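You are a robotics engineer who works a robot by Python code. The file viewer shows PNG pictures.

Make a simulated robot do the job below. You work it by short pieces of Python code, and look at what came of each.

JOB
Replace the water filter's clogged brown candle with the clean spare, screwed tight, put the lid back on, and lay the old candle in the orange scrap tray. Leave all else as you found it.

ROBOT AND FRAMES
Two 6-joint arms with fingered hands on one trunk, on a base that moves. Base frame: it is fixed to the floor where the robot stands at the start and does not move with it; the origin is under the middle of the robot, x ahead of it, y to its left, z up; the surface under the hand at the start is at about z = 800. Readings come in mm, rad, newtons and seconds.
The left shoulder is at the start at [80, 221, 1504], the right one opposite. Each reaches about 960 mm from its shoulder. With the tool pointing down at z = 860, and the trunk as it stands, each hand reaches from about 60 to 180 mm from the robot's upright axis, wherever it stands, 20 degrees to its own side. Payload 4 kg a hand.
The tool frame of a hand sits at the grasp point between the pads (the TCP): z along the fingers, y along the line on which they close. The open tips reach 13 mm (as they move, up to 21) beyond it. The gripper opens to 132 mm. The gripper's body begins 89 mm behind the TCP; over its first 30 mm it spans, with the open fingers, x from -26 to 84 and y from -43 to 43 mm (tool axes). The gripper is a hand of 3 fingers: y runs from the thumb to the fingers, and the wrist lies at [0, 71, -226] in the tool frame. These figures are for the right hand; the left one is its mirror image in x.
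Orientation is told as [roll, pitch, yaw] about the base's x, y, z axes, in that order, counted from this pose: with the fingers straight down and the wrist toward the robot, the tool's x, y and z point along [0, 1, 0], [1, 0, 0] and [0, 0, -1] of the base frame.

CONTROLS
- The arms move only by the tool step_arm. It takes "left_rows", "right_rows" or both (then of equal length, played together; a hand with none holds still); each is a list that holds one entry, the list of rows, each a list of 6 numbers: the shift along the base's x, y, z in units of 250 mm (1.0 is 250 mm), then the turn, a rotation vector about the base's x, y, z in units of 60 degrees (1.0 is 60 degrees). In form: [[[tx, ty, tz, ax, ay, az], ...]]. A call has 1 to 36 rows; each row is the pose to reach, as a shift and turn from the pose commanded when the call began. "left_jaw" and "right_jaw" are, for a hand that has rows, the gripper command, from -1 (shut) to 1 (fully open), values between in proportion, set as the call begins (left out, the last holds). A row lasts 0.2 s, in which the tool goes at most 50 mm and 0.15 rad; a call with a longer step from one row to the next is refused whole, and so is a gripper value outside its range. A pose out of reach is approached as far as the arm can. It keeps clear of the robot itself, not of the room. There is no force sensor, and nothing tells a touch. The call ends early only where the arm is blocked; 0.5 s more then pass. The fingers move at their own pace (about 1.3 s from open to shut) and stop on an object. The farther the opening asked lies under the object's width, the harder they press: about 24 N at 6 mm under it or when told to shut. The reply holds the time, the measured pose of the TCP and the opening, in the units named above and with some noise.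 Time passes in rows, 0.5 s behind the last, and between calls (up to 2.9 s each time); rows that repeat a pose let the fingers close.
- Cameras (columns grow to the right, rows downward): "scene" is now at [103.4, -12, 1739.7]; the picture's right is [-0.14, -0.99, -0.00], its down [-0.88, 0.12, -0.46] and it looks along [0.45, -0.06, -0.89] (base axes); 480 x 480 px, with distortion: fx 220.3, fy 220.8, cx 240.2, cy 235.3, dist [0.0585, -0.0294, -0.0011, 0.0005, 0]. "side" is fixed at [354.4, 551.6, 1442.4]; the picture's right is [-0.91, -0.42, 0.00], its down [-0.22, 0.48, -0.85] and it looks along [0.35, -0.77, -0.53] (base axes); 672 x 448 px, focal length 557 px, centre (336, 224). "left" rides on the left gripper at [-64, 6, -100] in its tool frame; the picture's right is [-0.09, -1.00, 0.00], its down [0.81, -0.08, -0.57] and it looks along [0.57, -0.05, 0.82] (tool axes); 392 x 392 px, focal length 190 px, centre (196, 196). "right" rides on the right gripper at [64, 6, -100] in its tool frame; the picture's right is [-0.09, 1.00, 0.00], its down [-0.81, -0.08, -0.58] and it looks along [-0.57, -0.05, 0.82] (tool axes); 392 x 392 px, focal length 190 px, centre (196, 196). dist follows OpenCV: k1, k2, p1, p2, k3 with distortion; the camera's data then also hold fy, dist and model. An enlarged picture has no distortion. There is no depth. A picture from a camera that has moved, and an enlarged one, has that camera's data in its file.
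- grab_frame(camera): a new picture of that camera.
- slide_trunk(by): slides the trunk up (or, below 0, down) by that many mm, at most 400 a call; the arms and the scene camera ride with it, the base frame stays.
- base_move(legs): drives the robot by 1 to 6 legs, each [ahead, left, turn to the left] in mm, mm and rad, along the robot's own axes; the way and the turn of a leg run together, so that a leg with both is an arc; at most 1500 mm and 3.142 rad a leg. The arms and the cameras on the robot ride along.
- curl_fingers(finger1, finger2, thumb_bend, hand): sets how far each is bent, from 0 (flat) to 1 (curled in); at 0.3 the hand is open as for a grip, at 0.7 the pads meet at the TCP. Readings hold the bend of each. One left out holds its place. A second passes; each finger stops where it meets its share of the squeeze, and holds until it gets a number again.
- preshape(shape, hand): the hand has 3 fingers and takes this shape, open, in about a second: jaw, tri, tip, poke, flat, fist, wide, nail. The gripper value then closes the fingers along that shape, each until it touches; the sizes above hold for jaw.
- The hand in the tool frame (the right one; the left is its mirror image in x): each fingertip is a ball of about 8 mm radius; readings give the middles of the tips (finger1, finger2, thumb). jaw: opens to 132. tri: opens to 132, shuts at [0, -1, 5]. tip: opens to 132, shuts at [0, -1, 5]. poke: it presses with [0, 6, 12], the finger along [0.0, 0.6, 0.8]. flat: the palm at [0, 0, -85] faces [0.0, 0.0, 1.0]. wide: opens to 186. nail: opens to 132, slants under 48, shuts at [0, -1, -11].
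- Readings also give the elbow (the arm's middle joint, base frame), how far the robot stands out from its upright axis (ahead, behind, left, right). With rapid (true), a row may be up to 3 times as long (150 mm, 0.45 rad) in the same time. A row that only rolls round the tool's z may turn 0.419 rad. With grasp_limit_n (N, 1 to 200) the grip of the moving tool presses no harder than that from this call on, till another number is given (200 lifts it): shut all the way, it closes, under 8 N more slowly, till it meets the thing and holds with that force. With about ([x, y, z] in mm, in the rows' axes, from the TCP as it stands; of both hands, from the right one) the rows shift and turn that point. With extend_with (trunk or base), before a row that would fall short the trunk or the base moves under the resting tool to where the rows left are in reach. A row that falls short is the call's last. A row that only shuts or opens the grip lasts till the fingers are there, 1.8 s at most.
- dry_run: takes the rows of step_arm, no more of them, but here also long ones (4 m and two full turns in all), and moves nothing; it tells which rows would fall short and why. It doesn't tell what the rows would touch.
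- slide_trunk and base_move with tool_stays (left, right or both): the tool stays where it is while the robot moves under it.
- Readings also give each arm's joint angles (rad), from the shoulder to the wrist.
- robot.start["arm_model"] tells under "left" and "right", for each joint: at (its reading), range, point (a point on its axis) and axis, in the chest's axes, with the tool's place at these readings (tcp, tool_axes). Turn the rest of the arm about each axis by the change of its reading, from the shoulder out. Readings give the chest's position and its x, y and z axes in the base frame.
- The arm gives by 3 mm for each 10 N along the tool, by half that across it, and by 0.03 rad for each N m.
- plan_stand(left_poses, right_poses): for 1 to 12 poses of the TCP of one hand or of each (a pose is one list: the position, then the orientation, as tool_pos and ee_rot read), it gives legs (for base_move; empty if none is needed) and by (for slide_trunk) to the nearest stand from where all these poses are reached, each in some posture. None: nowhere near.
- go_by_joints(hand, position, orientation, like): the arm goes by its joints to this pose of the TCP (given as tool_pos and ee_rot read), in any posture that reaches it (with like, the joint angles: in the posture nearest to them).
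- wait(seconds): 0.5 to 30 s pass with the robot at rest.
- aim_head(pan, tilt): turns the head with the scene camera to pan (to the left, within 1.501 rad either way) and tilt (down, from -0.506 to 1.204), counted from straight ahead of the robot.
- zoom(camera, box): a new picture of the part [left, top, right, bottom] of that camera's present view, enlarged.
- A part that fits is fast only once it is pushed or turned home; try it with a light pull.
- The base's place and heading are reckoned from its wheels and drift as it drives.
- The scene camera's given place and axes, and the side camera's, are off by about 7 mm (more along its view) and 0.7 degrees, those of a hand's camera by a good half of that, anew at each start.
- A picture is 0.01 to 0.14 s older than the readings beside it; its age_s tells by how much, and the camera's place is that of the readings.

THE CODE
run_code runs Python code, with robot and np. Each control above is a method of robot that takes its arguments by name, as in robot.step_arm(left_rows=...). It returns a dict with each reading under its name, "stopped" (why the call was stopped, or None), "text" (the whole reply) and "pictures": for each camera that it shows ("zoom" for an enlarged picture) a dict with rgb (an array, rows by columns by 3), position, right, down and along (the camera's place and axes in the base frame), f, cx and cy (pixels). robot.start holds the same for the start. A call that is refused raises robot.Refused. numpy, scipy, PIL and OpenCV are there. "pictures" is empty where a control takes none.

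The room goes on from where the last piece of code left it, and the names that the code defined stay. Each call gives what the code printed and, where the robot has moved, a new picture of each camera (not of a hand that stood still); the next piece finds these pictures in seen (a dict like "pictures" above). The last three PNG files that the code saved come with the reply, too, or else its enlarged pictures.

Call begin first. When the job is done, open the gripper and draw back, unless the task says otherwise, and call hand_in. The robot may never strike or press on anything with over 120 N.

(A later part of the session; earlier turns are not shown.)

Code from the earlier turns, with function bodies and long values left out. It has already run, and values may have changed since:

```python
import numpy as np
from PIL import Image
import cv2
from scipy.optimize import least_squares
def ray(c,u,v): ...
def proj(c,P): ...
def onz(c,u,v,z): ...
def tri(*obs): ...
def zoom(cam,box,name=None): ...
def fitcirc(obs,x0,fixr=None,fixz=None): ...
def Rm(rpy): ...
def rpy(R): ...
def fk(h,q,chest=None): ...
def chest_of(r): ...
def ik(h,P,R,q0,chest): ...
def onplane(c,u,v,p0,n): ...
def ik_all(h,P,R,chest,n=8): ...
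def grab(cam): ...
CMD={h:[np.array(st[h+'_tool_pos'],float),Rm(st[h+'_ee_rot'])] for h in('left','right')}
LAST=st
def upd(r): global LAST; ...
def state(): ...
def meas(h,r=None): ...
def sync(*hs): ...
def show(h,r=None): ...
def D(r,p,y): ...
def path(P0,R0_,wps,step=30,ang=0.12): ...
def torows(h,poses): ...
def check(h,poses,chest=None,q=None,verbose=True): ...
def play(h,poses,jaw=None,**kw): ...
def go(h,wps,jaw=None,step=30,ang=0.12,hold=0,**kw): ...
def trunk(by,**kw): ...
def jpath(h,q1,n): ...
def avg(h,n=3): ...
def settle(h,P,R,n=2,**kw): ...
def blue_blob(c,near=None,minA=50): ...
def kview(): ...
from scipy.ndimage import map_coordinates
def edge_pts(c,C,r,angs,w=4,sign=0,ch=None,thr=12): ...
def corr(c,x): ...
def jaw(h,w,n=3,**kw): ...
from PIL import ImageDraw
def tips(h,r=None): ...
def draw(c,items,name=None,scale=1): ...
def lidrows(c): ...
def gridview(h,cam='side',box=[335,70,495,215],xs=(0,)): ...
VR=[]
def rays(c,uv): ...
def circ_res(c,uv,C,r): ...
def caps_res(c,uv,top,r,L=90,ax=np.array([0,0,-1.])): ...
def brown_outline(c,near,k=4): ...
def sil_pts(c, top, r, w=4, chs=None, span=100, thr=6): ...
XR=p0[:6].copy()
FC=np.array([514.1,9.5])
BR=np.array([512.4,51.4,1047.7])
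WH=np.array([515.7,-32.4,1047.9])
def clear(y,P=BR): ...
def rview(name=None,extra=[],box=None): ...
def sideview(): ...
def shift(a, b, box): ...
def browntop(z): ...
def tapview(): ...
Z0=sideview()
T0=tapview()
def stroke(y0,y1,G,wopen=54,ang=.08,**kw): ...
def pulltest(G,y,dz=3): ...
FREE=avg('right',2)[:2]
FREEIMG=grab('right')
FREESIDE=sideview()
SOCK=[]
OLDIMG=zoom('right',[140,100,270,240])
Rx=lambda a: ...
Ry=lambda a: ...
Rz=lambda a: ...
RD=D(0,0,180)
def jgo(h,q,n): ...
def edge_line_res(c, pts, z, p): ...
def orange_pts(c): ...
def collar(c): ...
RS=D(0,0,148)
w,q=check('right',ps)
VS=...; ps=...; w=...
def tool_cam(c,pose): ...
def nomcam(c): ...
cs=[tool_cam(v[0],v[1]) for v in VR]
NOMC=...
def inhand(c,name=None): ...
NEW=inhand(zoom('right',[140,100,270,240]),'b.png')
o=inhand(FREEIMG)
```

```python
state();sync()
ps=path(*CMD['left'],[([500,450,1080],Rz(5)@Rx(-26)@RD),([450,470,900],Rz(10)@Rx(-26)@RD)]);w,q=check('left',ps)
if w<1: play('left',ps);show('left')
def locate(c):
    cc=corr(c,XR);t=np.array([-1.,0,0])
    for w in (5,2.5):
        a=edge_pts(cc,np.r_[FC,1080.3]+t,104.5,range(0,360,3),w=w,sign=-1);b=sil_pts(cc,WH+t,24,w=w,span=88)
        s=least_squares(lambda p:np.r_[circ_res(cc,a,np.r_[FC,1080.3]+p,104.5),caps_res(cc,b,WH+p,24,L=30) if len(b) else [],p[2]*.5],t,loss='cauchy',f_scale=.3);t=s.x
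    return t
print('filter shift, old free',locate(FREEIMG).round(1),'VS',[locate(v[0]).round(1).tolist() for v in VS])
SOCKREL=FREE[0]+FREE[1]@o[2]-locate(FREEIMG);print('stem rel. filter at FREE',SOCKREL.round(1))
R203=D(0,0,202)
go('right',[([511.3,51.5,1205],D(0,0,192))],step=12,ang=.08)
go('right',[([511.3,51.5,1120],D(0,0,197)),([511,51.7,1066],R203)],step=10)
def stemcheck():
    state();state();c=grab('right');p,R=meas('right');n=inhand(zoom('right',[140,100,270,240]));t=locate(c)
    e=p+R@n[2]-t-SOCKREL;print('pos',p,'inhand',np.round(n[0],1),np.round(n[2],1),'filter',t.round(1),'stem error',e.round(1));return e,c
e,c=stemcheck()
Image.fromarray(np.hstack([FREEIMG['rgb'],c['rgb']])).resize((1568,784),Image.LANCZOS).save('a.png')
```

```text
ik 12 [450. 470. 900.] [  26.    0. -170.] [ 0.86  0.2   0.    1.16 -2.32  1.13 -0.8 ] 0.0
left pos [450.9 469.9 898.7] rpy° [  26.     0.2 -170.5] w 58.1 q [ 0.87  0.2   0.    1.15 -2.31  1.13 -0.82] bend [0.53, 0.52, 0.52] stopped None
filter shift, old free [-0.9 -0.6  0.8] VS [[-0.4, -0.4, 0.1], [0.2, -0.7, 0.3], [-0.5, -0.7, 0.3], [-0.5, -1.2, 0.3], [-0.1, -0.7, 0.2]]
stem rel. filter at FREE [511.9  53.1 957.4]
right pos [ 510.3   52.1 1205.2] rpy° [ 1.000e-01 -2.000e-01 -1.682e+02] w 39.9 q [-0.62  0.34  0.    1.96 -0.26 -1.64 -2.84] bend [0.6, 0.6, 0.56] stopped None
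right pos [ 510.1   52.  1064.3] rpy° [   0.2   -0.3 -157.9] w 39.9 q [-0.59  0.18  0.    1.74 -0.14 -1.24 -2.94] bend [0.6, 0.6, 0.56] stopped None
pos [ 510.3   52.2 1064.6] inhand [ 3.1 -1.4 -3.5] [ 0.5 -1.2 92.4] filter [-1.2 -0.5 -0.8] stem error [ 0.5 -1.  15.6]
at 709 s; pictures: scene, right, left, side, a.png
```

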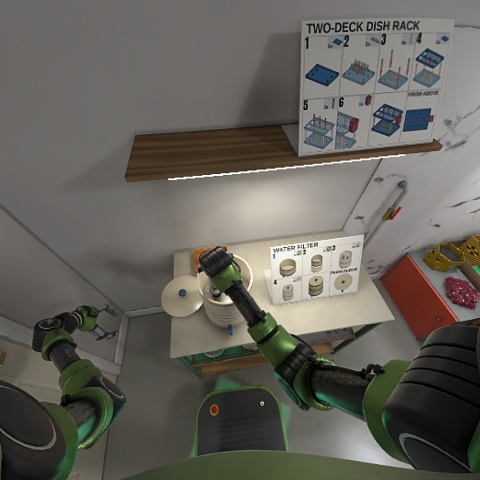

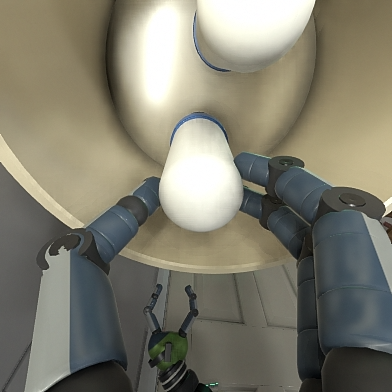

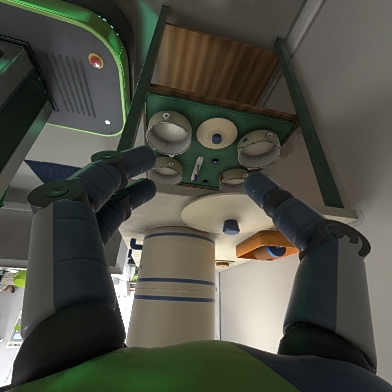

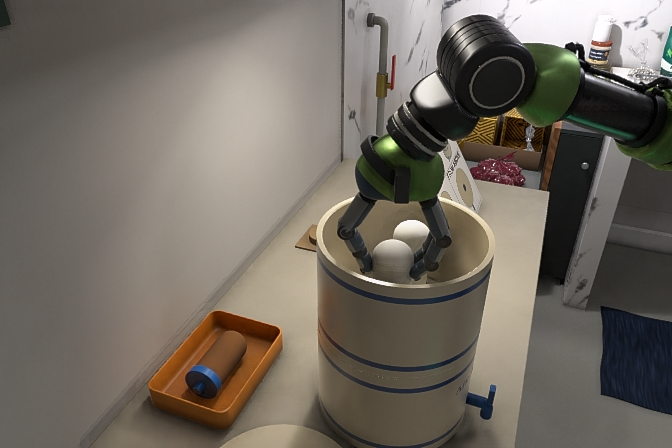

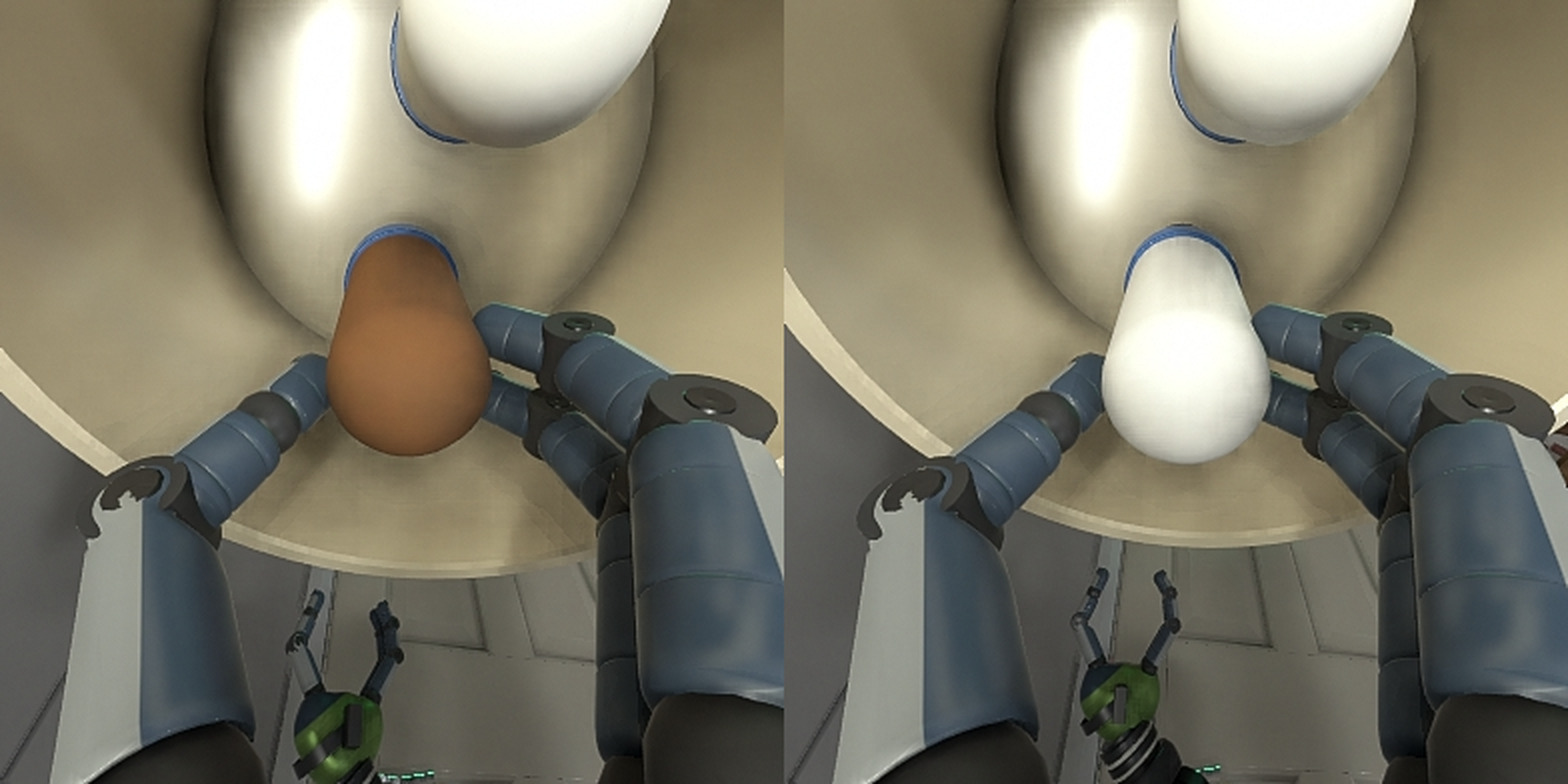

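```python
def dometop(z,cx=283,lo=170,hi=285):
    # fit the dome's upper outline in the side zoom: returns centre column and top row
    g=cv2.GaussianBlur(z['rgb'].astype(float),(0,0),1.2);xs=np.arange(cx-70,cx-4,3);xs=np.r_[xs,np.arange(cx-2,cx+60,4)];best=None
    mag=np.linalg.norm(np.gradient(g,axis=0),axis=2)
    rr=107.5
    for c_ in np.arange(cx-14,cx+14.1,1):
        dy=rr-np.sqrt(rr*rr-(xs-c_)**2);ts=np.arange(lo,hi,.25)
        sc_=np.minimum(map_coordinates(mag,[(ts[:,None]+dy[None]).ravel(),np.tile(xs,len(ts))],order=1).reshape(len(ts),-1),25).sum(1)
        k=sc_.argmax()
        if best is None or sc_[k]>best[0]: best=(sc_[k],c_,ts[k])
    return float(best[1]),float(best[2])
print('old tight',dometop(Z0),'old free',dometop(FREESIDE))
GI=np.array([511.,52.0,1066])
for z in (1060,1057,1055,1053,1051):
    GI[2]=z;play('right',path(*CMD['right'],[(GI.copy(),R203)],2));e,c=stemcheck();print('   ',z,dometop(sideview()))
    if LAST['right_tool_pos'][2]-z>2.2: break
Image.fromarray(np.hstack([FREESIDE['rgb'],sideview()['rgb']])).save('a.png')
```

```text
old tight (277.0, 262.25) old free (283.0, 237.0)
pos [ 510.8   52.2 1059.2] inhand [ 3.2 -1.3 -3.6] [ 0.1 -2.  92.3] filter [-0.6 -1.4  0. ] stem error [0.9 0.6 9.5]
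    1060 (280.0, 202.75)
pos [ 509.6   51.4 1056.4] inhand [ 3.3 -1.3 -3.8] [-0.  -2.1 92.2] filter [-0.9 -0.   0.7] stem error [ 0.2 -1.3  6.2]
    1057 (279.0, 212.75)
pos [ 512.7   51.7 1053.9] inhand [ 3.3 -1.3 -3.7] [-0.1 -2.1 92.2] filter [-0.4 -0.6 -0.7] stem error [ 2.8 -0.4  5. ]
    1055 (278.0, 222.25)
pos [ 510.8   50.1 1052.5] inhand [ 3.6 -1.3 -4. ] [-0.9 -2.1 91.9] filter [-0.  -0.6 -1.4] stem error [ 0.1 -1.4  4.6]
    1053 (278.0, 226.25)
pos [ 510.3   53.5 1050.8] inhand [ 3.5 -0.6 -4. ] [-0.2 -2.2 91.9] filter [ 1.1 -1.5 -0.2] stem error [-1.2  2.3  1.7]
    1051 (282.0, 237.75)
at 717 s; pictures: scene, right, side, a.png
```

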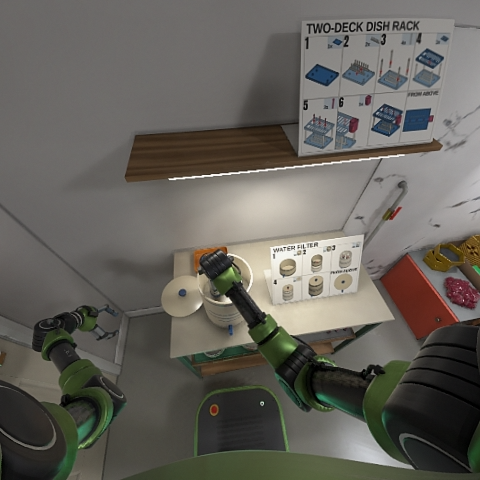

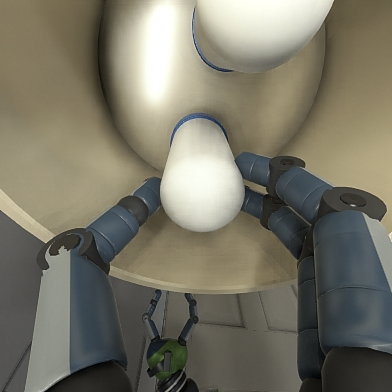

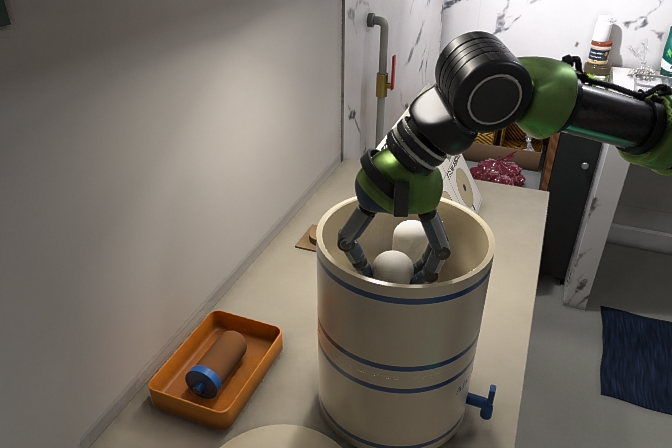

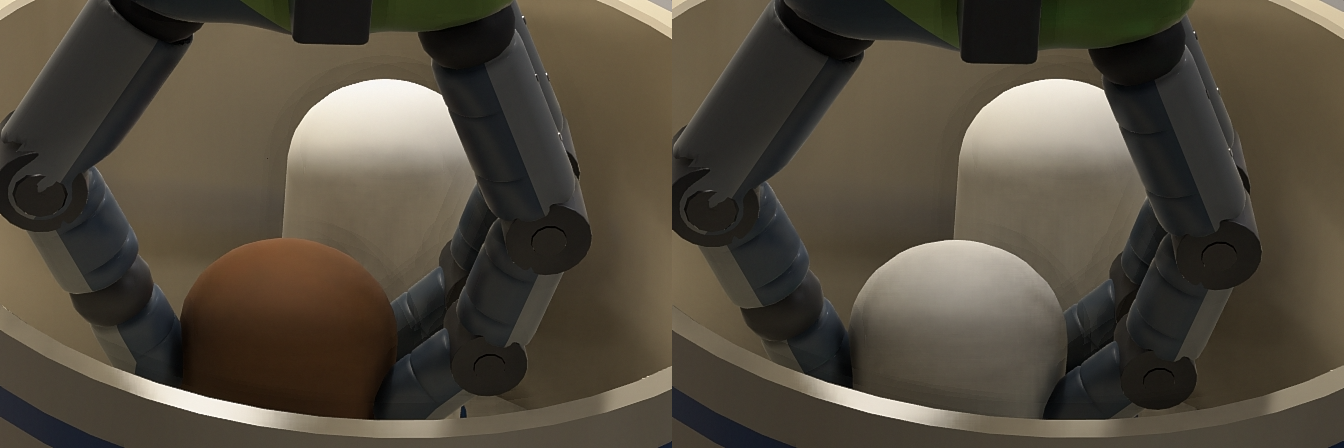

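```python
def pulltest2(G,y,dz=3.5):
    b0=dometop(sideview())
    play('right',path(*CMD['right'],[(G+[0,0,dz],D(0,0,y))],1.5));state();zt=LAST['right_tool_pos'][2]
    b1=dometop(sideview())
    play('right',path(*CMD['right'],[(G,D(0,0,y))],1.5));state()
    return round((b0[1]-b1[1])/3.66,2),zt
GI=np.array([511.2,51.3,1048.5])
play('right',path(*CMD['right'],[(GI,D(0,0,203))],1.5));state();print(LAST['right_tool_pos'],dometop(sideview()))
play('right',path(*CMD['right'],[(GI,D(0,0,174))],5,.06));state();show('right');print(dometop(sideview()))
print('pull',pulltest2(GI,174,5.5),dometop(sideview()),'tap',shift(T0,tapview(),(200,120,480,350)))
Image.fromarray(sideview()['rgb']).save('a.png')
```

```text
[510.6, 53.5, 1050.5] (283.0, 237.75)
right pos [ 511.5   52.4 1049.7] rpy° [1.000e-01 0.000e+00 1.738e+02] w 40.2 q [-0.66  0.21  0.    1.65 -0.48 -1.34 -2.39] bend [0.59, 0.6, 0.56] stopped None
(282.0, 238.5)
pull (0.0, 1049.8) (282.0, 238.5) tap (1, -1)
at 725 s; pictures: scene, right, side, a.png
```

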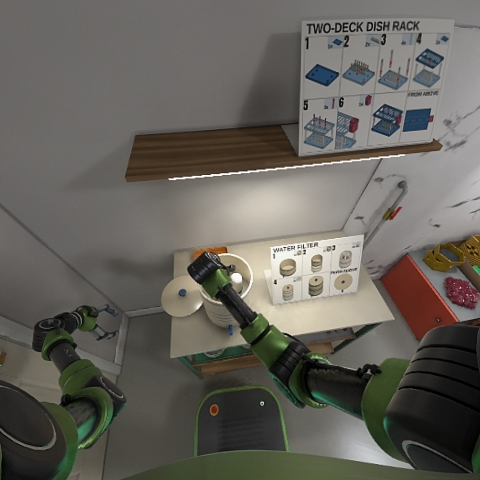

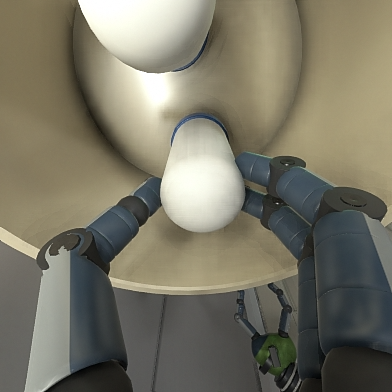

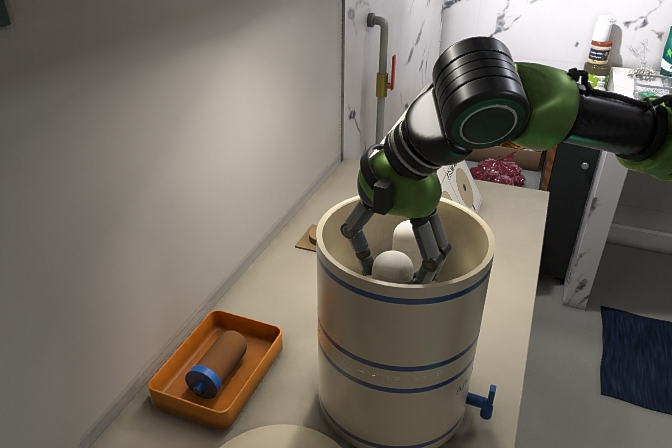

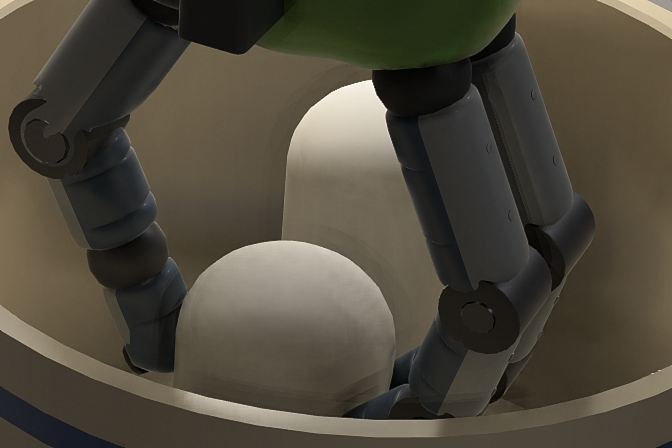

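```python
TIN=29;top=238.5;LOG2=[]
def cw(n,verbose=True):
    global TIN,top
    for i in range(n):
        G=np.array([511.5,51.3,1047.7+(262.25-top)/3.66-1.5])
        d,w0=stroke(203,174,G);TIN-=d;cx,top=dometop(sideview());tp=shift(T0,tapview(),(200,120,480,350));LOG2.append((TIN,top))
        if verbose or i==n-1: print(round(TIN),round(d,1),(cx,top),LAST['right_tool_pos'],w0,'tap',tp,LAST['stopped'])
        if LAST['stopped'] or abs(cx-282)>8 or max(map(abs,tp))>8 or d>-26: print('halt');break
cw(16)
```

```text
58 -28.8 (282.0, 239.0) [511.8, 51.7, 1052.3] 42.0 tap (1, -1) None
87 -28.7 (282.0, 239.75) [512.6, 49.4, 1052.7] 41.7 tap (1, -1) None
115 -28.6 (282.0, 240.25) [511.8, 50.6, 1051.5] 41.2 tap (1, -1) None
144 -28.7 (283.0, 241.0) [510.0, 52.1, 1051.7] 41.1 tap (2, -1) None
173 -28.9 (283.0, 241.5) [511.3, 52.3, 1050.5] 41.9 tap (2, -1) None
202 -29.1 (283.0, 242.0) [512.1, 51.7, 1050.0] 41.8 tap (2, -1) None
231 -28.8 (283.0, 242.75) [512.9, 50.7, 1050.0] 40.4 tap (2, -1) None
260 -28.9 (283.0, 243.5) [512.6, 50.3, 1050.3] 40.8 tap (2, -1) None
288 -28.8 (283.0, 244.0) [511.3, 51.8, 1051.8] 41.5 tap (2, -1) None
317 -28.5 (283.0, 244.5) [515.1, 52.0, 1049.4] 40.7 tap (2, -1) None
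346 -29.2 (283.0, 245.0) [511.8, 51.0, 1050.4] 41.2 tap (2, -1) None
375 -28.9 (283.0, 245.75) [511.8, 51.2, 1051.4] 41.6 tap (2, -1) None
404 -28.8 (283.0, 246.25) [512.2, 52.9, 1051.2] 41.0 tap (2, -1) None
433 -28.8 (283.0, 247.0) [512.4, 49.9, 1049.8] 40.6 tap (2, -1) None
462 -29.1 (283.0, 247.5) [509.5, 53.5, 1050.7] 41.1 tap (2, -1) None
490 -28.4 (283.0, 248.0) [511.6, 51.6, 1049.7] 41.0 tap (2, -1) None
at 857 s; pictures: scene, side, 1172_zoom.png, 1181_zoom.png, 1182_zoom.png
```

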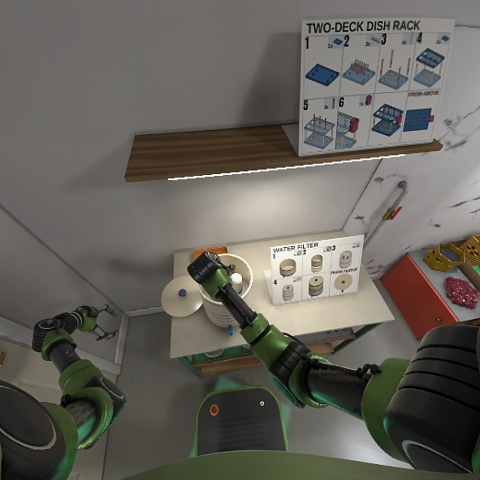

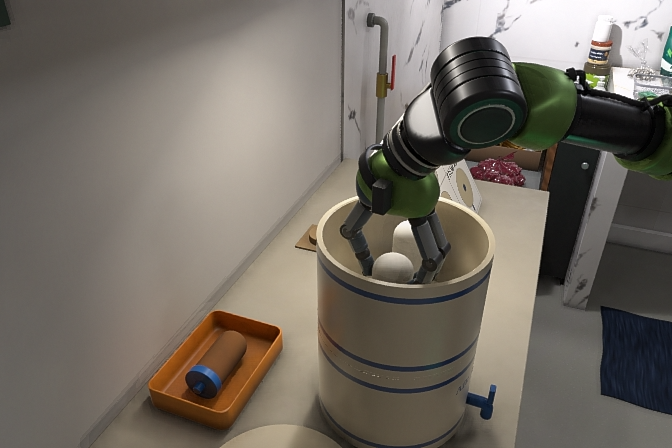

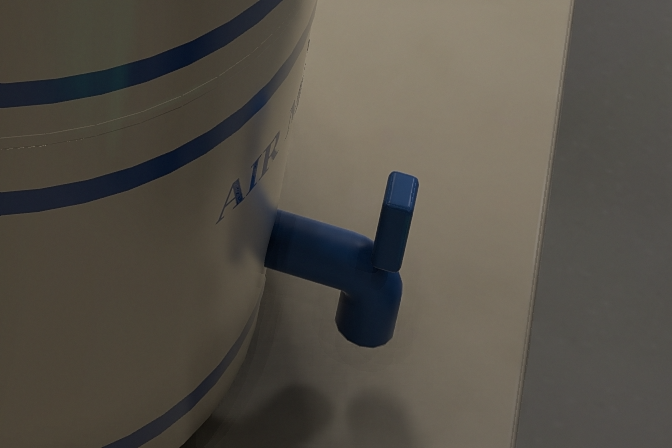

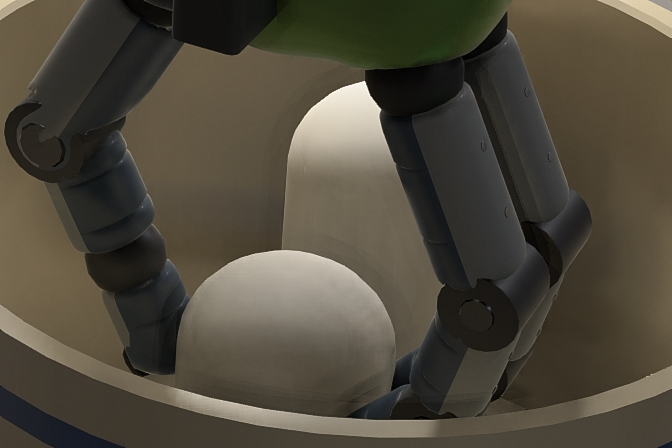

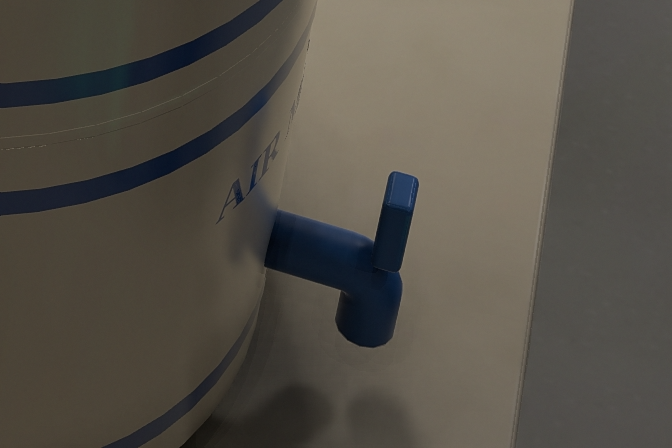

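```python
cw(18)
Image.fromarray(sideview()['rgb']).save('a.png')
```

```text
519 -29.2 (283.0, 248.5) [512.6, 50.6, 1049.4] 42.0 tap (2, -1) None
548 -28.9 (283.0, 249.25) [513.1, 51.7, 1049.1] 40.6 tap (2, -1) None
577 -28.8 (283.0, 250.0) [511.4, 51.5, 1047.2] 41.2 tap (2, -1) None
606 -28.7 (282.0, 250.5) [512.3, 49.9, 1048.2] 42.1 tap (2, -1) None
635 -29.1 (283.0, 251.25) [513.0, 50.9, 1048.2] 41.3 tap (2, -1) None
663 -28.5 (283.0, 251.75) [511.9, 52.5, 1047.5] 41.0 tap (2, -1) None
692 -28.8 (283.0, 252.5) [510.6, 50.5, 1048.6] 40.1 tap (2, -1) None
721 -29.2 (283.0, 253.0) [513.5, 50.7, 1048.8] 41.8 tap (2, -1) None
750 -28.8 (283.0, 253.5) [511.7, 51.5, 1047.9] 40.9 tap (2, -1) None
779 -28.8 (283.0, 254.25) [513.5, 50.7, 1047.0] 40.4 tap (2, -1) None
807 -28.4 (283.0, 254.75) [511.9, 49.2, 1048.0] 40.7 tap (2, -1) None
836 -28.9 (283.0, 255.25) [512.0, 51.7, 1047.4] 40.0 tap (2, -1) None
865 -28.7 (283.0, 255.75) [511.8, 50.4, 1046.5] 41.2 tap (2, -1) None
894 -28.8 (283.0, 256.5) [510.7, 50.5, 1047.1] 41.6 tap (2, -1) None
922 -28.8 (283.0, 257.0) [511.3, 50.3, 1047.3] 41.8 tap (3, -1) None
951 -28.7 (283.0, 257.75) [512.1, 50.6, 1047.8] 42.3 tap (3, -1) None
980 -28.8 (283.0, 258.5) [511.2, 49.9, 1045.9] 40.4 tap (3, -1) None
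1009 -28.9 (283.0, 258.75) [511.6, 51.4, 1046.5] 41.1 tap (3, -1) None
at 1000 s; pictures: scene, side, a.png
```

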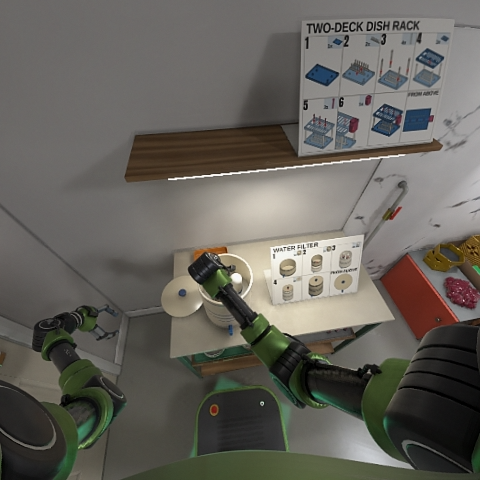

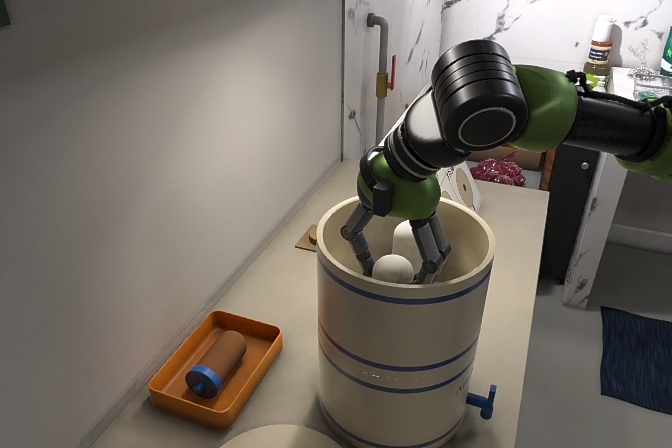

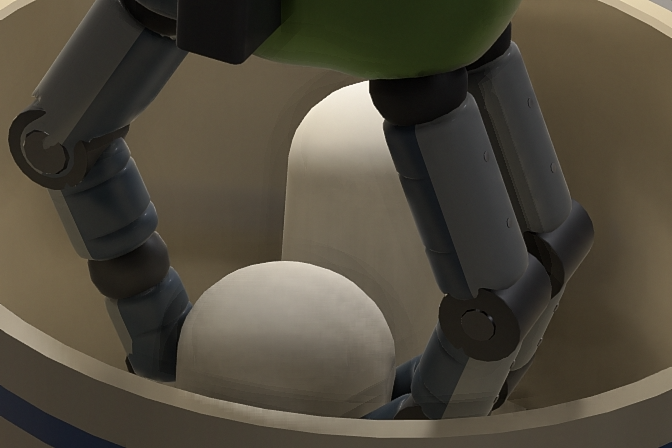

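```python
def othercandle(z): return shift(ZREF,z,(270,110,330,215))
def fine_stroke(step=4.2):
    global TIN,top,ZREF
    G=np.array([511.6,51.2,1047.7+(262.25-top)/3.66-1.5])
    jaw('right',54,3);play('right',path(*CMD['right'],[(G,D(0,0,203))],10,.12));state()
    p,R=meas('right')
    if np.linalg.norm(p-G)>1.5: CMD['right']=[p,R];play('right',path(p,R,[(G,D(0,0,203))]));state()
    jaw('right',0,4);y0=np.degrees(LAST['right_ee_rot'][2])%360;ZREF=sideview();TR=tapview();out=[];ok=True
    for y in np.linspace(203,174,8)[1:]:
        play('right',path(*CMD['right'],[(G,D(0,0,y))],10,.05));Z=sideview();ym=np.degrees(LAST['right_ee_rot'][2])%360
        tp=shift(TR,tapview(),(200,120,480,350));oc=othercandle(Z);cx,top=dometop(Z)
        print('  cmd',round(y,1),'lag',round(ym-y,1),(cx,top),'tap',tp,'other',oc,LAST['right_width'],LAST['right_bend'],LAST['stopped'])
        if max(map(abs,tp))>5 or abs(oc[0])>4 or LAST['stopped']: ok=False;break
    TIN+=y0-ym;print('total',round(TIN));return ok
for k in range(4):
    if not fine_stroke(): break
Image.fromarray(sideview()['rgb']).save('a.png')
```

```text
cmd 198.9 lag 0.3 (283.0, 258.75) tap (0, 0) other (0, 0) 40.5 [0.58, 0.58, 0.57] None
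  cmd 194.7 lag 0.2 (283.0, 259.0) tap (0, 0) other (0, 0) 40.6 [0.58, 0.58, 0.57] None
  cmd 190.6 lag 0.3 (283.0, 259.0) tap (0, 0) other (0, 0) 40.5 [0.58, 0.58, 0.57] None
  cmd 186.4 lag 0.7 (283.0, 259.25) tap (0, 0) other (0, 0) 40.5 [0.58, 0.58, 0.57] None
  cmd 182.3 lag 0.3 (283.0, 259.25) tap (0, 0) other (0, 0) 40.6 [0.58, 0.58, 0.57] None
  cmd 178.1 lag 0.4 (283.0, 259.25) tap (0, 0) other (0, 0) 40.5 [0.58, 0.58, 0.57] None
  cmd 174.0 lag 0.5 (283.0, 259.5) tap (0, 0) other (0, 0) 40.5 [0.59, 0.58, 0.57] None
total 1037
  cmd 198.9 lag 0.3 (283.0, 259.5) tap (0, 0) other (0, 0) 42.4 [0.58, 0.58, 0.57] None
  cmd 194.7 lag 0.3 (283.0, 259.5) tap (0, 0) other (0, 0) 42.2 [0.59, 0.59, 0.57] None
  cmd 190.6 lag 0.3 (283.0, 259.5) tap (0, 0) other (0, 0) 42.2 [0.58, 0.59, 0.57] None
  cmd 186.4 lag 0.4 (283.0, 259.75) tap (0, 0) other (0, 0) 42.2 [0.58, 0.59, 0.57] None
  cmd 182.3 lag 0.2 (283.0, 259.75) tap (0, 0) other (0, 0) 42.1 [0.59, 0.59, 0.57] None
  cmd 178.1 lag 0.4 (283.0, 260.0) tap (0, 0) other (0, 0) 42.1 [0.59, 0.59, 0.57] None
  cmd 174.0 lag 0.6 (283.0, 260.0) tap (0, 0) other (0, 0) 42.1 [0.59, 0.59, 0.57] None
total 1066
  cmd 198.9 lag 0.5 (283.0, 260.0) tap (0, 0) other (0, 0) 40.1 [0.58, 0.59, 0.58] None
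  cmd 194.7 lag 0.7 (283.0, 260.0) tap (0, 0) other (0, 0) 40.1 [0.58, 0.59, 0.57] None
  cmd 190.6 lag 0.9 (283.0, 260.25) tap (0, 0) other (0, 0) 40.2 [0.58, 0.59, 0.58] None
  cmd 186.4 lag 0.8 (283.0, 260.25) tap (0, 0) other (0, 0) 40.2 [0.58, 0.59, 0.57] None
  cmd 182.3 lag 0.7 (283.0, 260.25) tap (0, 0) other (0, 0) 40.2 [0.58, 0.59, 0.57] None
  cmd 178.1 lag 0.8 (283.0, 260.5) tap (0, 0) other (0, 0) 40.2 [0.58, 0.59, 0.57] None
  cmd 174.0 lag 1.4 (283.0, 260.5) tap (0, 0) other (0, 1) 40.2 [0.59, 0.59, 0.57] None
total 1094
  cmd 198.9 lag 1.2 (283.0, 260.5) tap (0, 0) other (0, 0) 40.1 [0.59, 0.58, 0.57] None
  cmd 194.7 lag 1.9 (283.0, 260.75) tap (0, 0) other (6, 1) 40.1 [0.59, 0.58, 0.57] None
total 1100
at 1040 s; pictures: scene, right, side, a.png
```

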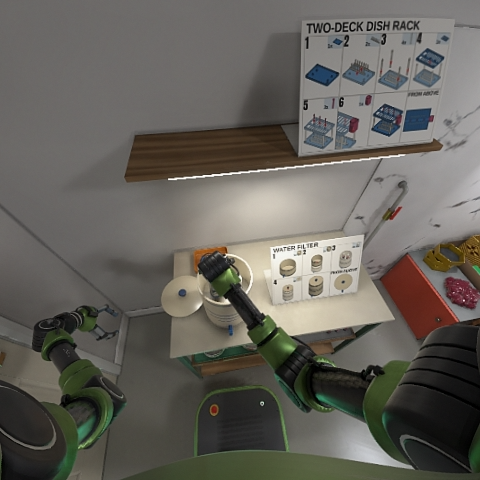

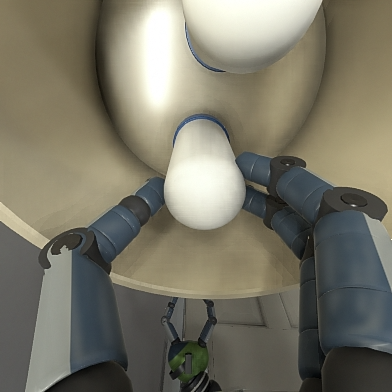

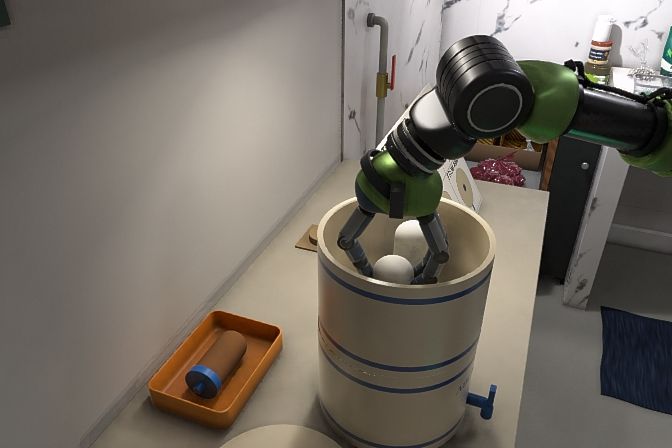

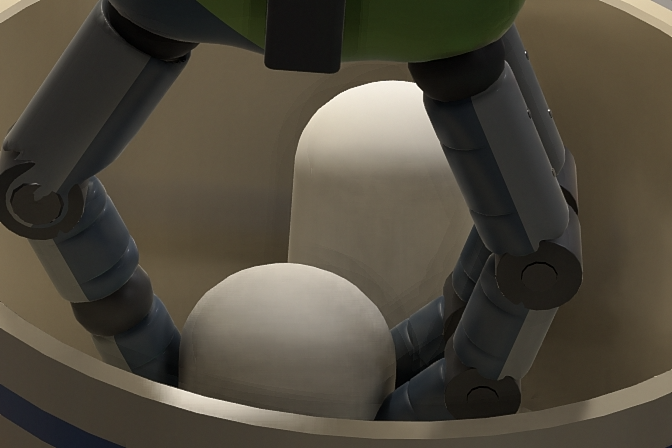

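```python
jaw('right',54,4)
play('right',path(*CMD['right'],[(None or CMD['right'][0],D(0,0,200))],10,.1));state()
print(dometop(sideview()),othercandle(sideview()),'filter',locate(grab('right')).round(1))
zoom('side',[305,290,505,448],'a.png')
sync('left');RH=Rx(-75)@RD
ps=path(*CMD['left'],[([490,400,1020],Rz(5)@Rx(-50)@RD),([520,260,1125],RH),([522,170,1120],RH)],25,.1);w,q=check('left',ps)
if w<1:
    play('left',ps);jaw('left',12,5);state();show('left');print(LAST['left_fingertips'],tips('left').round(1))
```

```text
(283.0, 260.75) (6, 1) filter [-1.3 -1.4  1.9]
  ik 17 [ 522.  170. 1120.] [ 75.   0. 180.] [ 0.41  0.07  0.    1.54 -1.79  1.28 -0.07] 0.0
left pos [ 521.5  168.  1123.1] rpy° [  74.8    0.  -179.6] w 11.6 q [ 0.42  0.05  0.    1.57 -1.8   1.29 -0.06] bend [0.67, 0.66, 0.67] stopped None
[[-12.5, 14.5, 5.0], [12.5, 14.0, 4.9], [0.3, -14.8, 4.3]] [[ 507.   166.4 1109.7]
 [ 507.6  159.9 1133.9]
 [ 536.3  163.9 1122.3]]
at 1050 s; pictures: scene, right, left, side, a.png
```

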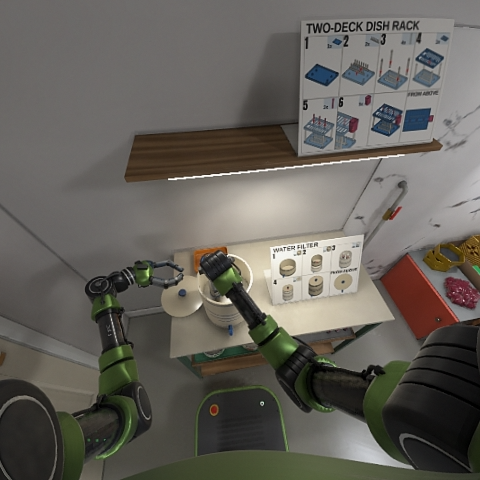

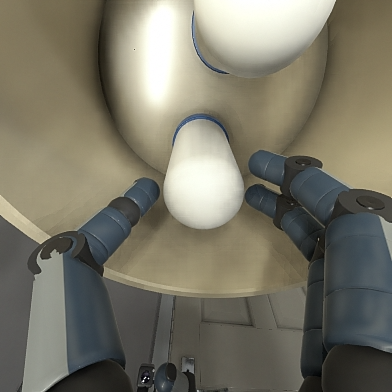

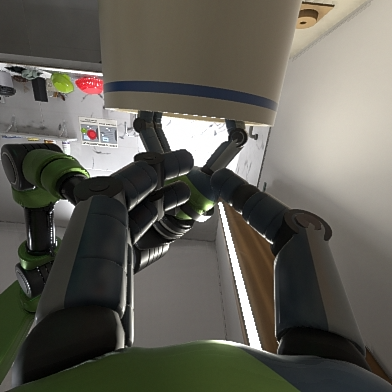

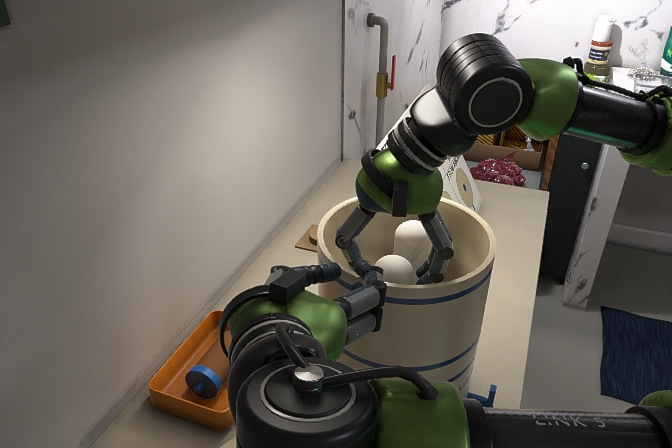

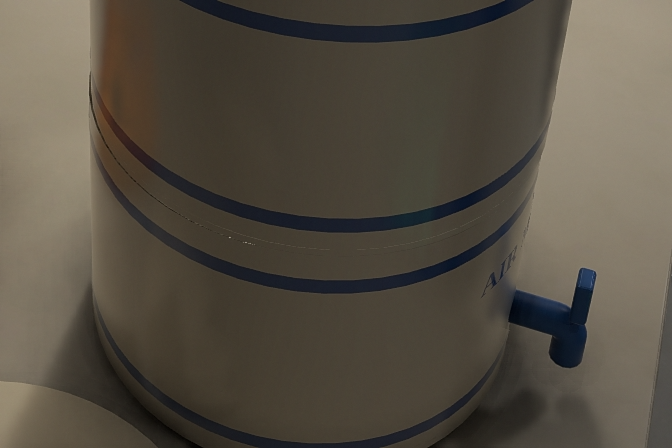

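```python
sync('left');HL=np.array([525,109,1101.2])
go('left',[(HL+[0,0,14],RH)],step=10);settle('left',HL+[0,0,8],RH)
A=sideview()
for dz in (4,2,0,-2,-4):
    play('left',path(*CMD['left'],[(HL+[0,0,dz],RH)],2));state();Z=sideview()
    print(dz,LAST['left_tool_pos'],round(LAST['left_tool_pos'][2]-HL[2]-dz,1),np.degrees(LAST['left_ee_rot']).round(1),shift(A,Z,(275,100,335,200)),LAST['stopped'])
    if LAST['left_tool_pos'][2]-HL[2]-dz>3: break
zoom('side',[300,190,480,330],'a.png')
Image.fromarray(grab('left')['rgb']).resize((784,784),Image.LANCZOS).save('b.png')
```

```text
left pos [ 525.5  109.5 1114.3] rpy° [ 75.1  -0.3 179.6] w 11.6 q [ 0.28  0.02  0.    1.58 -1.81  1.16 -0.04] bend [0.67, 0.66, 0.67] stopped None
left pos [ 526.5  109.1 1107.6] rpy° [  75.1    0.2 -179.9] w 11.6 q [ 0.28  0.02  0.    1.57 -1.79  1.14 -0.07] bend [0.67, 0.66, 0.67] stopped None
4 [526.4, 109.1, 1104.6] -0.6 [  75.1    0.2 -179.8] (0, 0) None
2 [526.4, 108.3, 1101.2] -2.0 [  75.1    0.2 -179.8] (0, 0) None
0 [526.0, 109.8, 1099.8] -1.4 [  75.1    0.2 -179.8] (0, 0) None
-2 [526.5, 107.6, 1097.8] -1.4 [ 7.510e+01  1.000e-01 -1.798e+02] (0, 0) None
-4 [525.5, 108.6, 1098.2] 1.0 [ 7.510e+01  1.000e-01 -1.798e+02] (0, 0) None
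at 1060 s; pictures: scene, left, side, a.png, b.png
```

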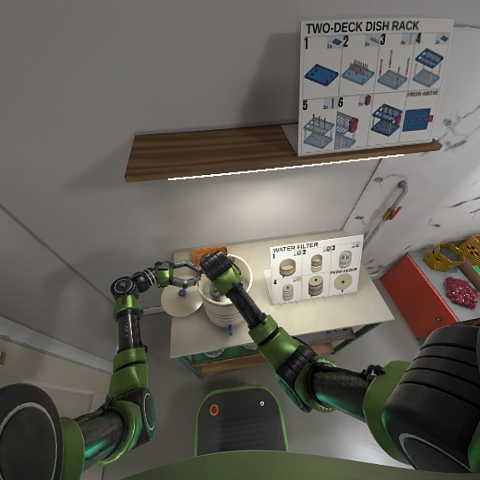

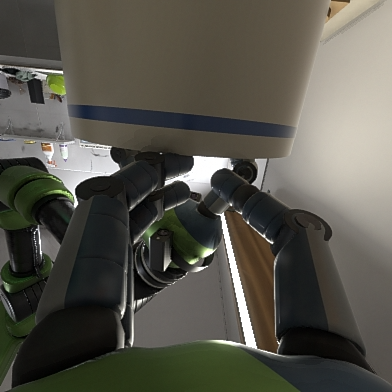

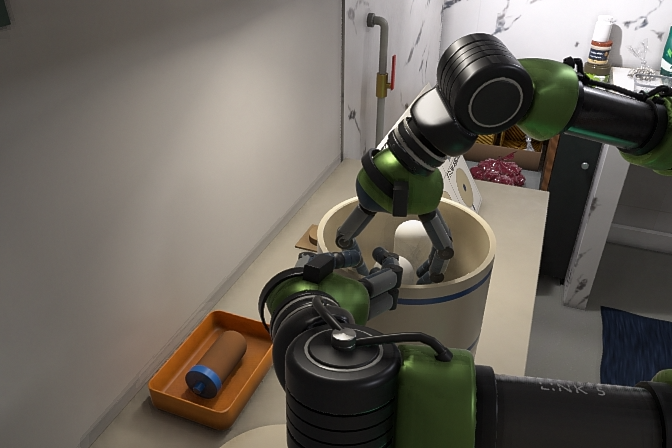

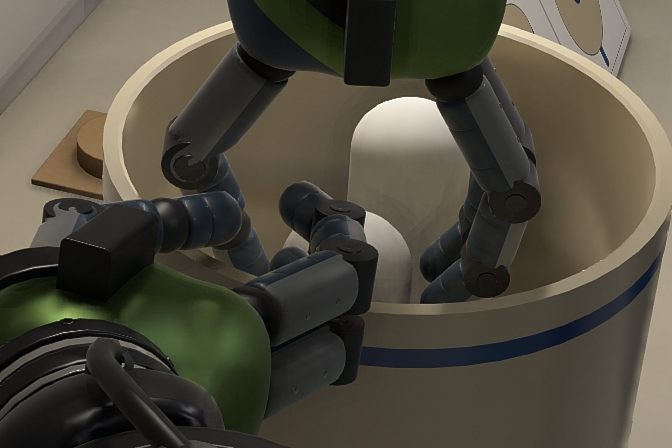

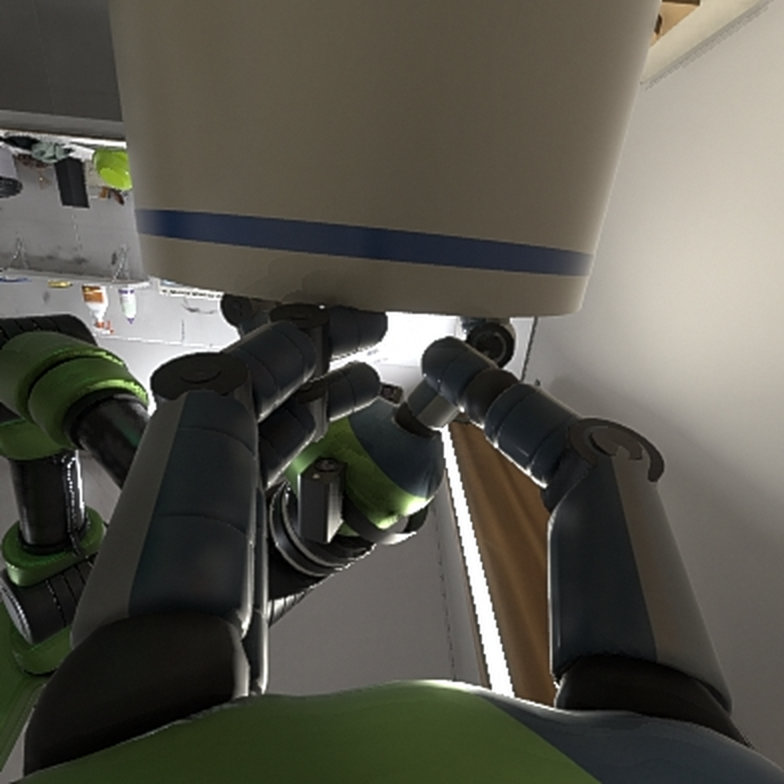

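```python
for dz in (-5.5,-7):
    play('left',path(*CMD['left'],[(HL+[0,0,dz],RH)],2));state();Z=sideview()
    print(dz,LAST['left_tool_pos'],round(LAST['left_tool_pos'][2]-HL[2]-dz,1),np.degrees(LAST['left_ee_rot']).round(1),shift(A,Z,(275,100,335,200)),LAST['left_fingertips'][0])
G=np.array([511.6,51.2,1046.3])
play('right',path(*CMD['right'],[(G,D(0,0,203))],10,.12));state()
p,R=meas('right')
if np.linalg.norm(p-G)>1.5: CMD['right']=[p,R];play('right',path(p,R,[(G,D(0,0,203))]));state()
jaw('right',0,4);show('right');ZREF=sideview();TEX0=zoom('right',[150,130,255,235]);TEX=[]
for y in np.linspace(203,182,8)[1:]:
    play('right',path(*CMD['right'],[(G,D(0,0,y))],10,.05));Z=sideview();ym=np.degrees(LAST['right_ee_rot'][2])%360
    oc=shift(ZREF,Z,(275,100,335,200));TEX.append(zoom('right',[150,130,255,235]))
    print('  cmd',round(y,1),'lag',round(ym-y,1),'other',oc,LAST['right_tool_pos'],LAST['right_width'],LAST['right_bend'],LAST['left_tool_pos'],LAST['stopped'])
    if abs(oc[0])>5 or LAST['stopped'] or ym-y>4: break
Image.fromarray(np.hstack([ZREF['rgb'],Z['rgb']])).save('a.png')
Image.fromarray(np.hstack([TEX0['rgb'],TEX[len(TEX)//2]['rgb'],TEX[-1]['rgb']])).save('b.png')
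```

```text
-5.5 [525.4, 108.6, 1097.6] 1.9 [ 7.510e+01  1.000e-01 -1.798e+02] (0, 0) [-12.5, 14.5, 5.0]
-7 [525.0, 108.5, 1097.3] 3.1 [ 7.520e+01  1.000e-01 -1.798e+02] (0, 0) [-12.5, 14.5, 5.0]
right pos [ 511.3   50.7 1046.9] rpy° [-1.00e-01 -1.00e-01 -1.57e+02] w 40.7 q [-0.59  0.17  0.    1.7  -0.13 -1.18 -2.95] bend [0.59, 0.59, 0.56] stopped None
  cmd 200.0 lag 0.9 other (0, 0) [511.2, 50.6, 1047.0] 40.7 [0.59, 0.59, 0.56] [525.4, 108.7, 1097.3] None
  cmd 197.0 lag 1.5 other (0, 0) [511.3, 50.7, 1047.0] 40.6 [0.59, 0.59, 0.56] [525.1, 108.6, 1097.3] None
  cmd 194.0 lag 2.2 other (0, 0) [511.5, 50.3, 1047.0] 40.9 [0.59, 0.59, 0.56] [525.0, 108.7, 1097.3] None
  cmd 191.0 lag 1.8 other (3, 2) [511.2, 50.4, 1047.4] 41.2 [0.59, 0.58, 0.56] [525.6, 108.3, 1097.1] None
  cmd 188.0 lag 1.4 other (3, 3) [512.5, 48.6, 1047.7] 40.8 [0.6, 0.58, 0.57] [525.5, 108.8, 1097.2] None
  cmd 185.0 lag 1.7 other (4, 3) [512.7, 48.1, 1047.7] 40.7 [0.6, 0.58, 0.57] [525.7, 108.5, 1097.1] None
  cmd 182.0 lag 1.6 other (5, 4) [512.0, 46.6, 1048.6] 40.1 [0.6, 0.58, 0.57] [525.8, 108.8, 1097.1] None
at 1071 s; pictures: scene, right, side, a.png, b.png
```

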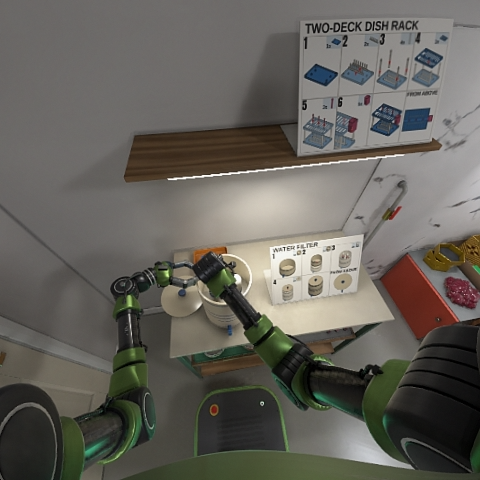

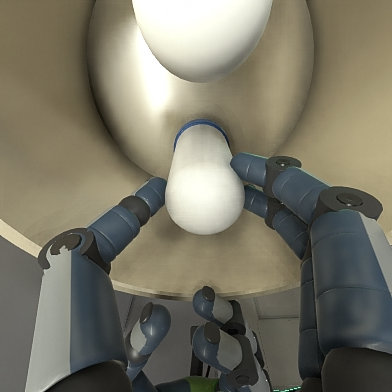

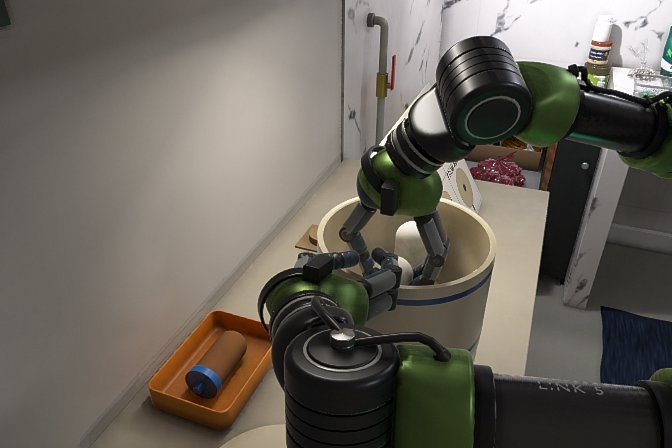

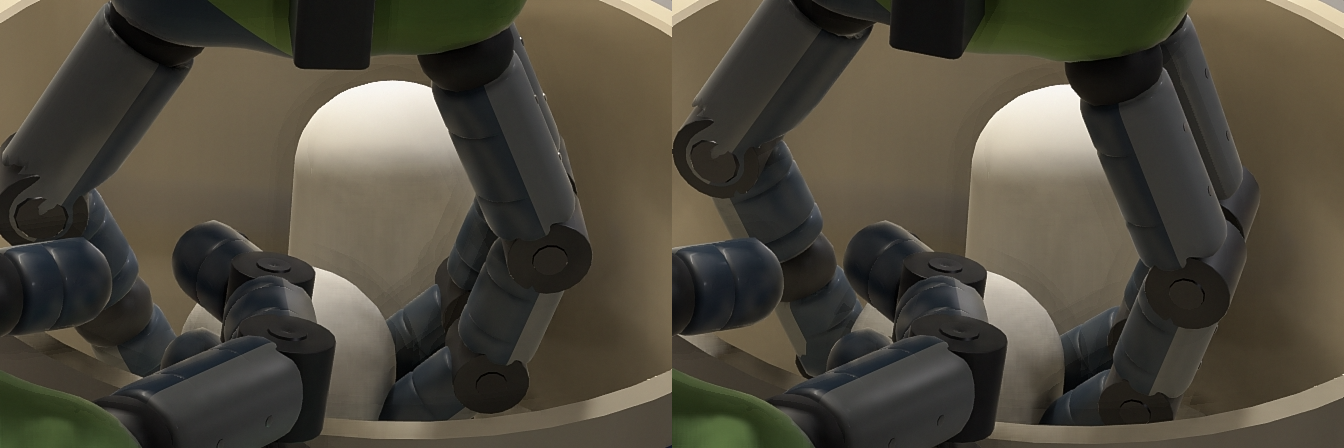

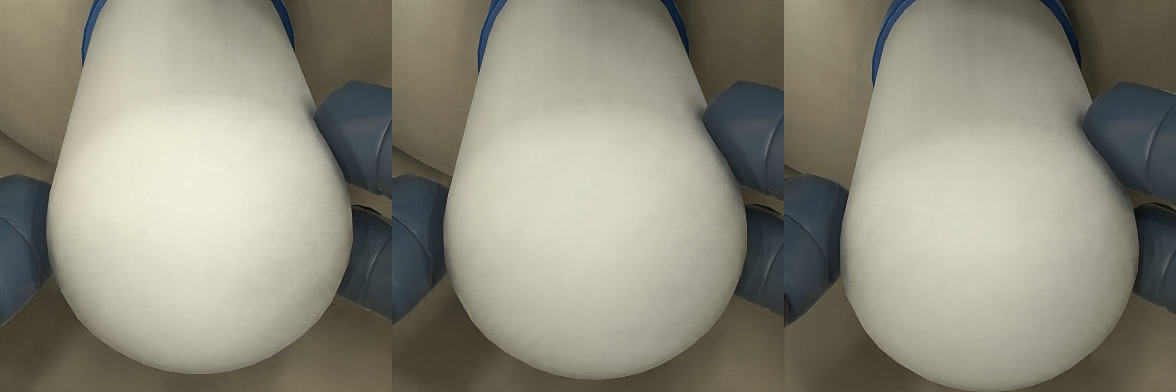

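```python
jaw('right',56,5);state();show('right')
go('left',[(HL+[0,0,15],RH)],step=4)
ps=path(*CMD['left'],[([520,260,1125],RH),([490,420,1020],Rz(5)@Rx(-50)@RD),([450,470,900],Rz(10)@Rx(-26)@RD)],25,.1);w,q=check('left',ps)
if w<1: play('left',ps)
state();sync('right')
go('right',[([511.6,51.2,1060],D(0,0,188)),([512,45,1150],D(0,0,185))],step=8);state();state()
c=grab('right');print(locate(c).round(1),dometop(sideview()),shift(T0,tapview(),(200,120,480,350)))
draw(corr(c,XR),[('circ',[*FC,1080.3],104.5,'lime'),('circ',BR,24,'red'),('circ',WH,24,'red')],'c.png',scale=2)
zoom('side',[305,290,505,448],'a.png')
zoom('side',[300,170,520,448],'b.png')
```

```text
right pos [ 512.3   50.8 1049.4] rpy° [ 1.000e-01  2.000e-01 -1.777e+02] w 55.8 q [-0.64  0.19  0.    1.66 -0.39 -1.27 -2.54] bend [0.53, 0.53, 0.53] stopped None
left pos [ 525.6  109.6 1114.1] rpy° [ 7.510e+01  1.000e-01 -1.799e+02] w 11.8 q [ 0.28  0.02  0.    1.59 -1.8   1.14 -0.04] bend [0.66, 0.66, 0.67] stopped None
  ik 20 [450. 470. 900.] [  26.    0. -170.] [ 0.86  0.2   0.    1.15 -2.31  1.13 -0.81] 0.0
right pos [ 513.6   45.1 1149. ] rpy° [  -0.2    0.  -174.9] w 55.7 q [-0.62  0.26  0.    1.88 -0.33 -1.52 -2.7 ] bend [0.53, 0.53, 0.53] stopped None
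[-1.9  1.   0.2] (281.0, 264.0) (4, 6)
at 1085 s; pictures: scene, right, left, side, c.png, a.png, b.png
```

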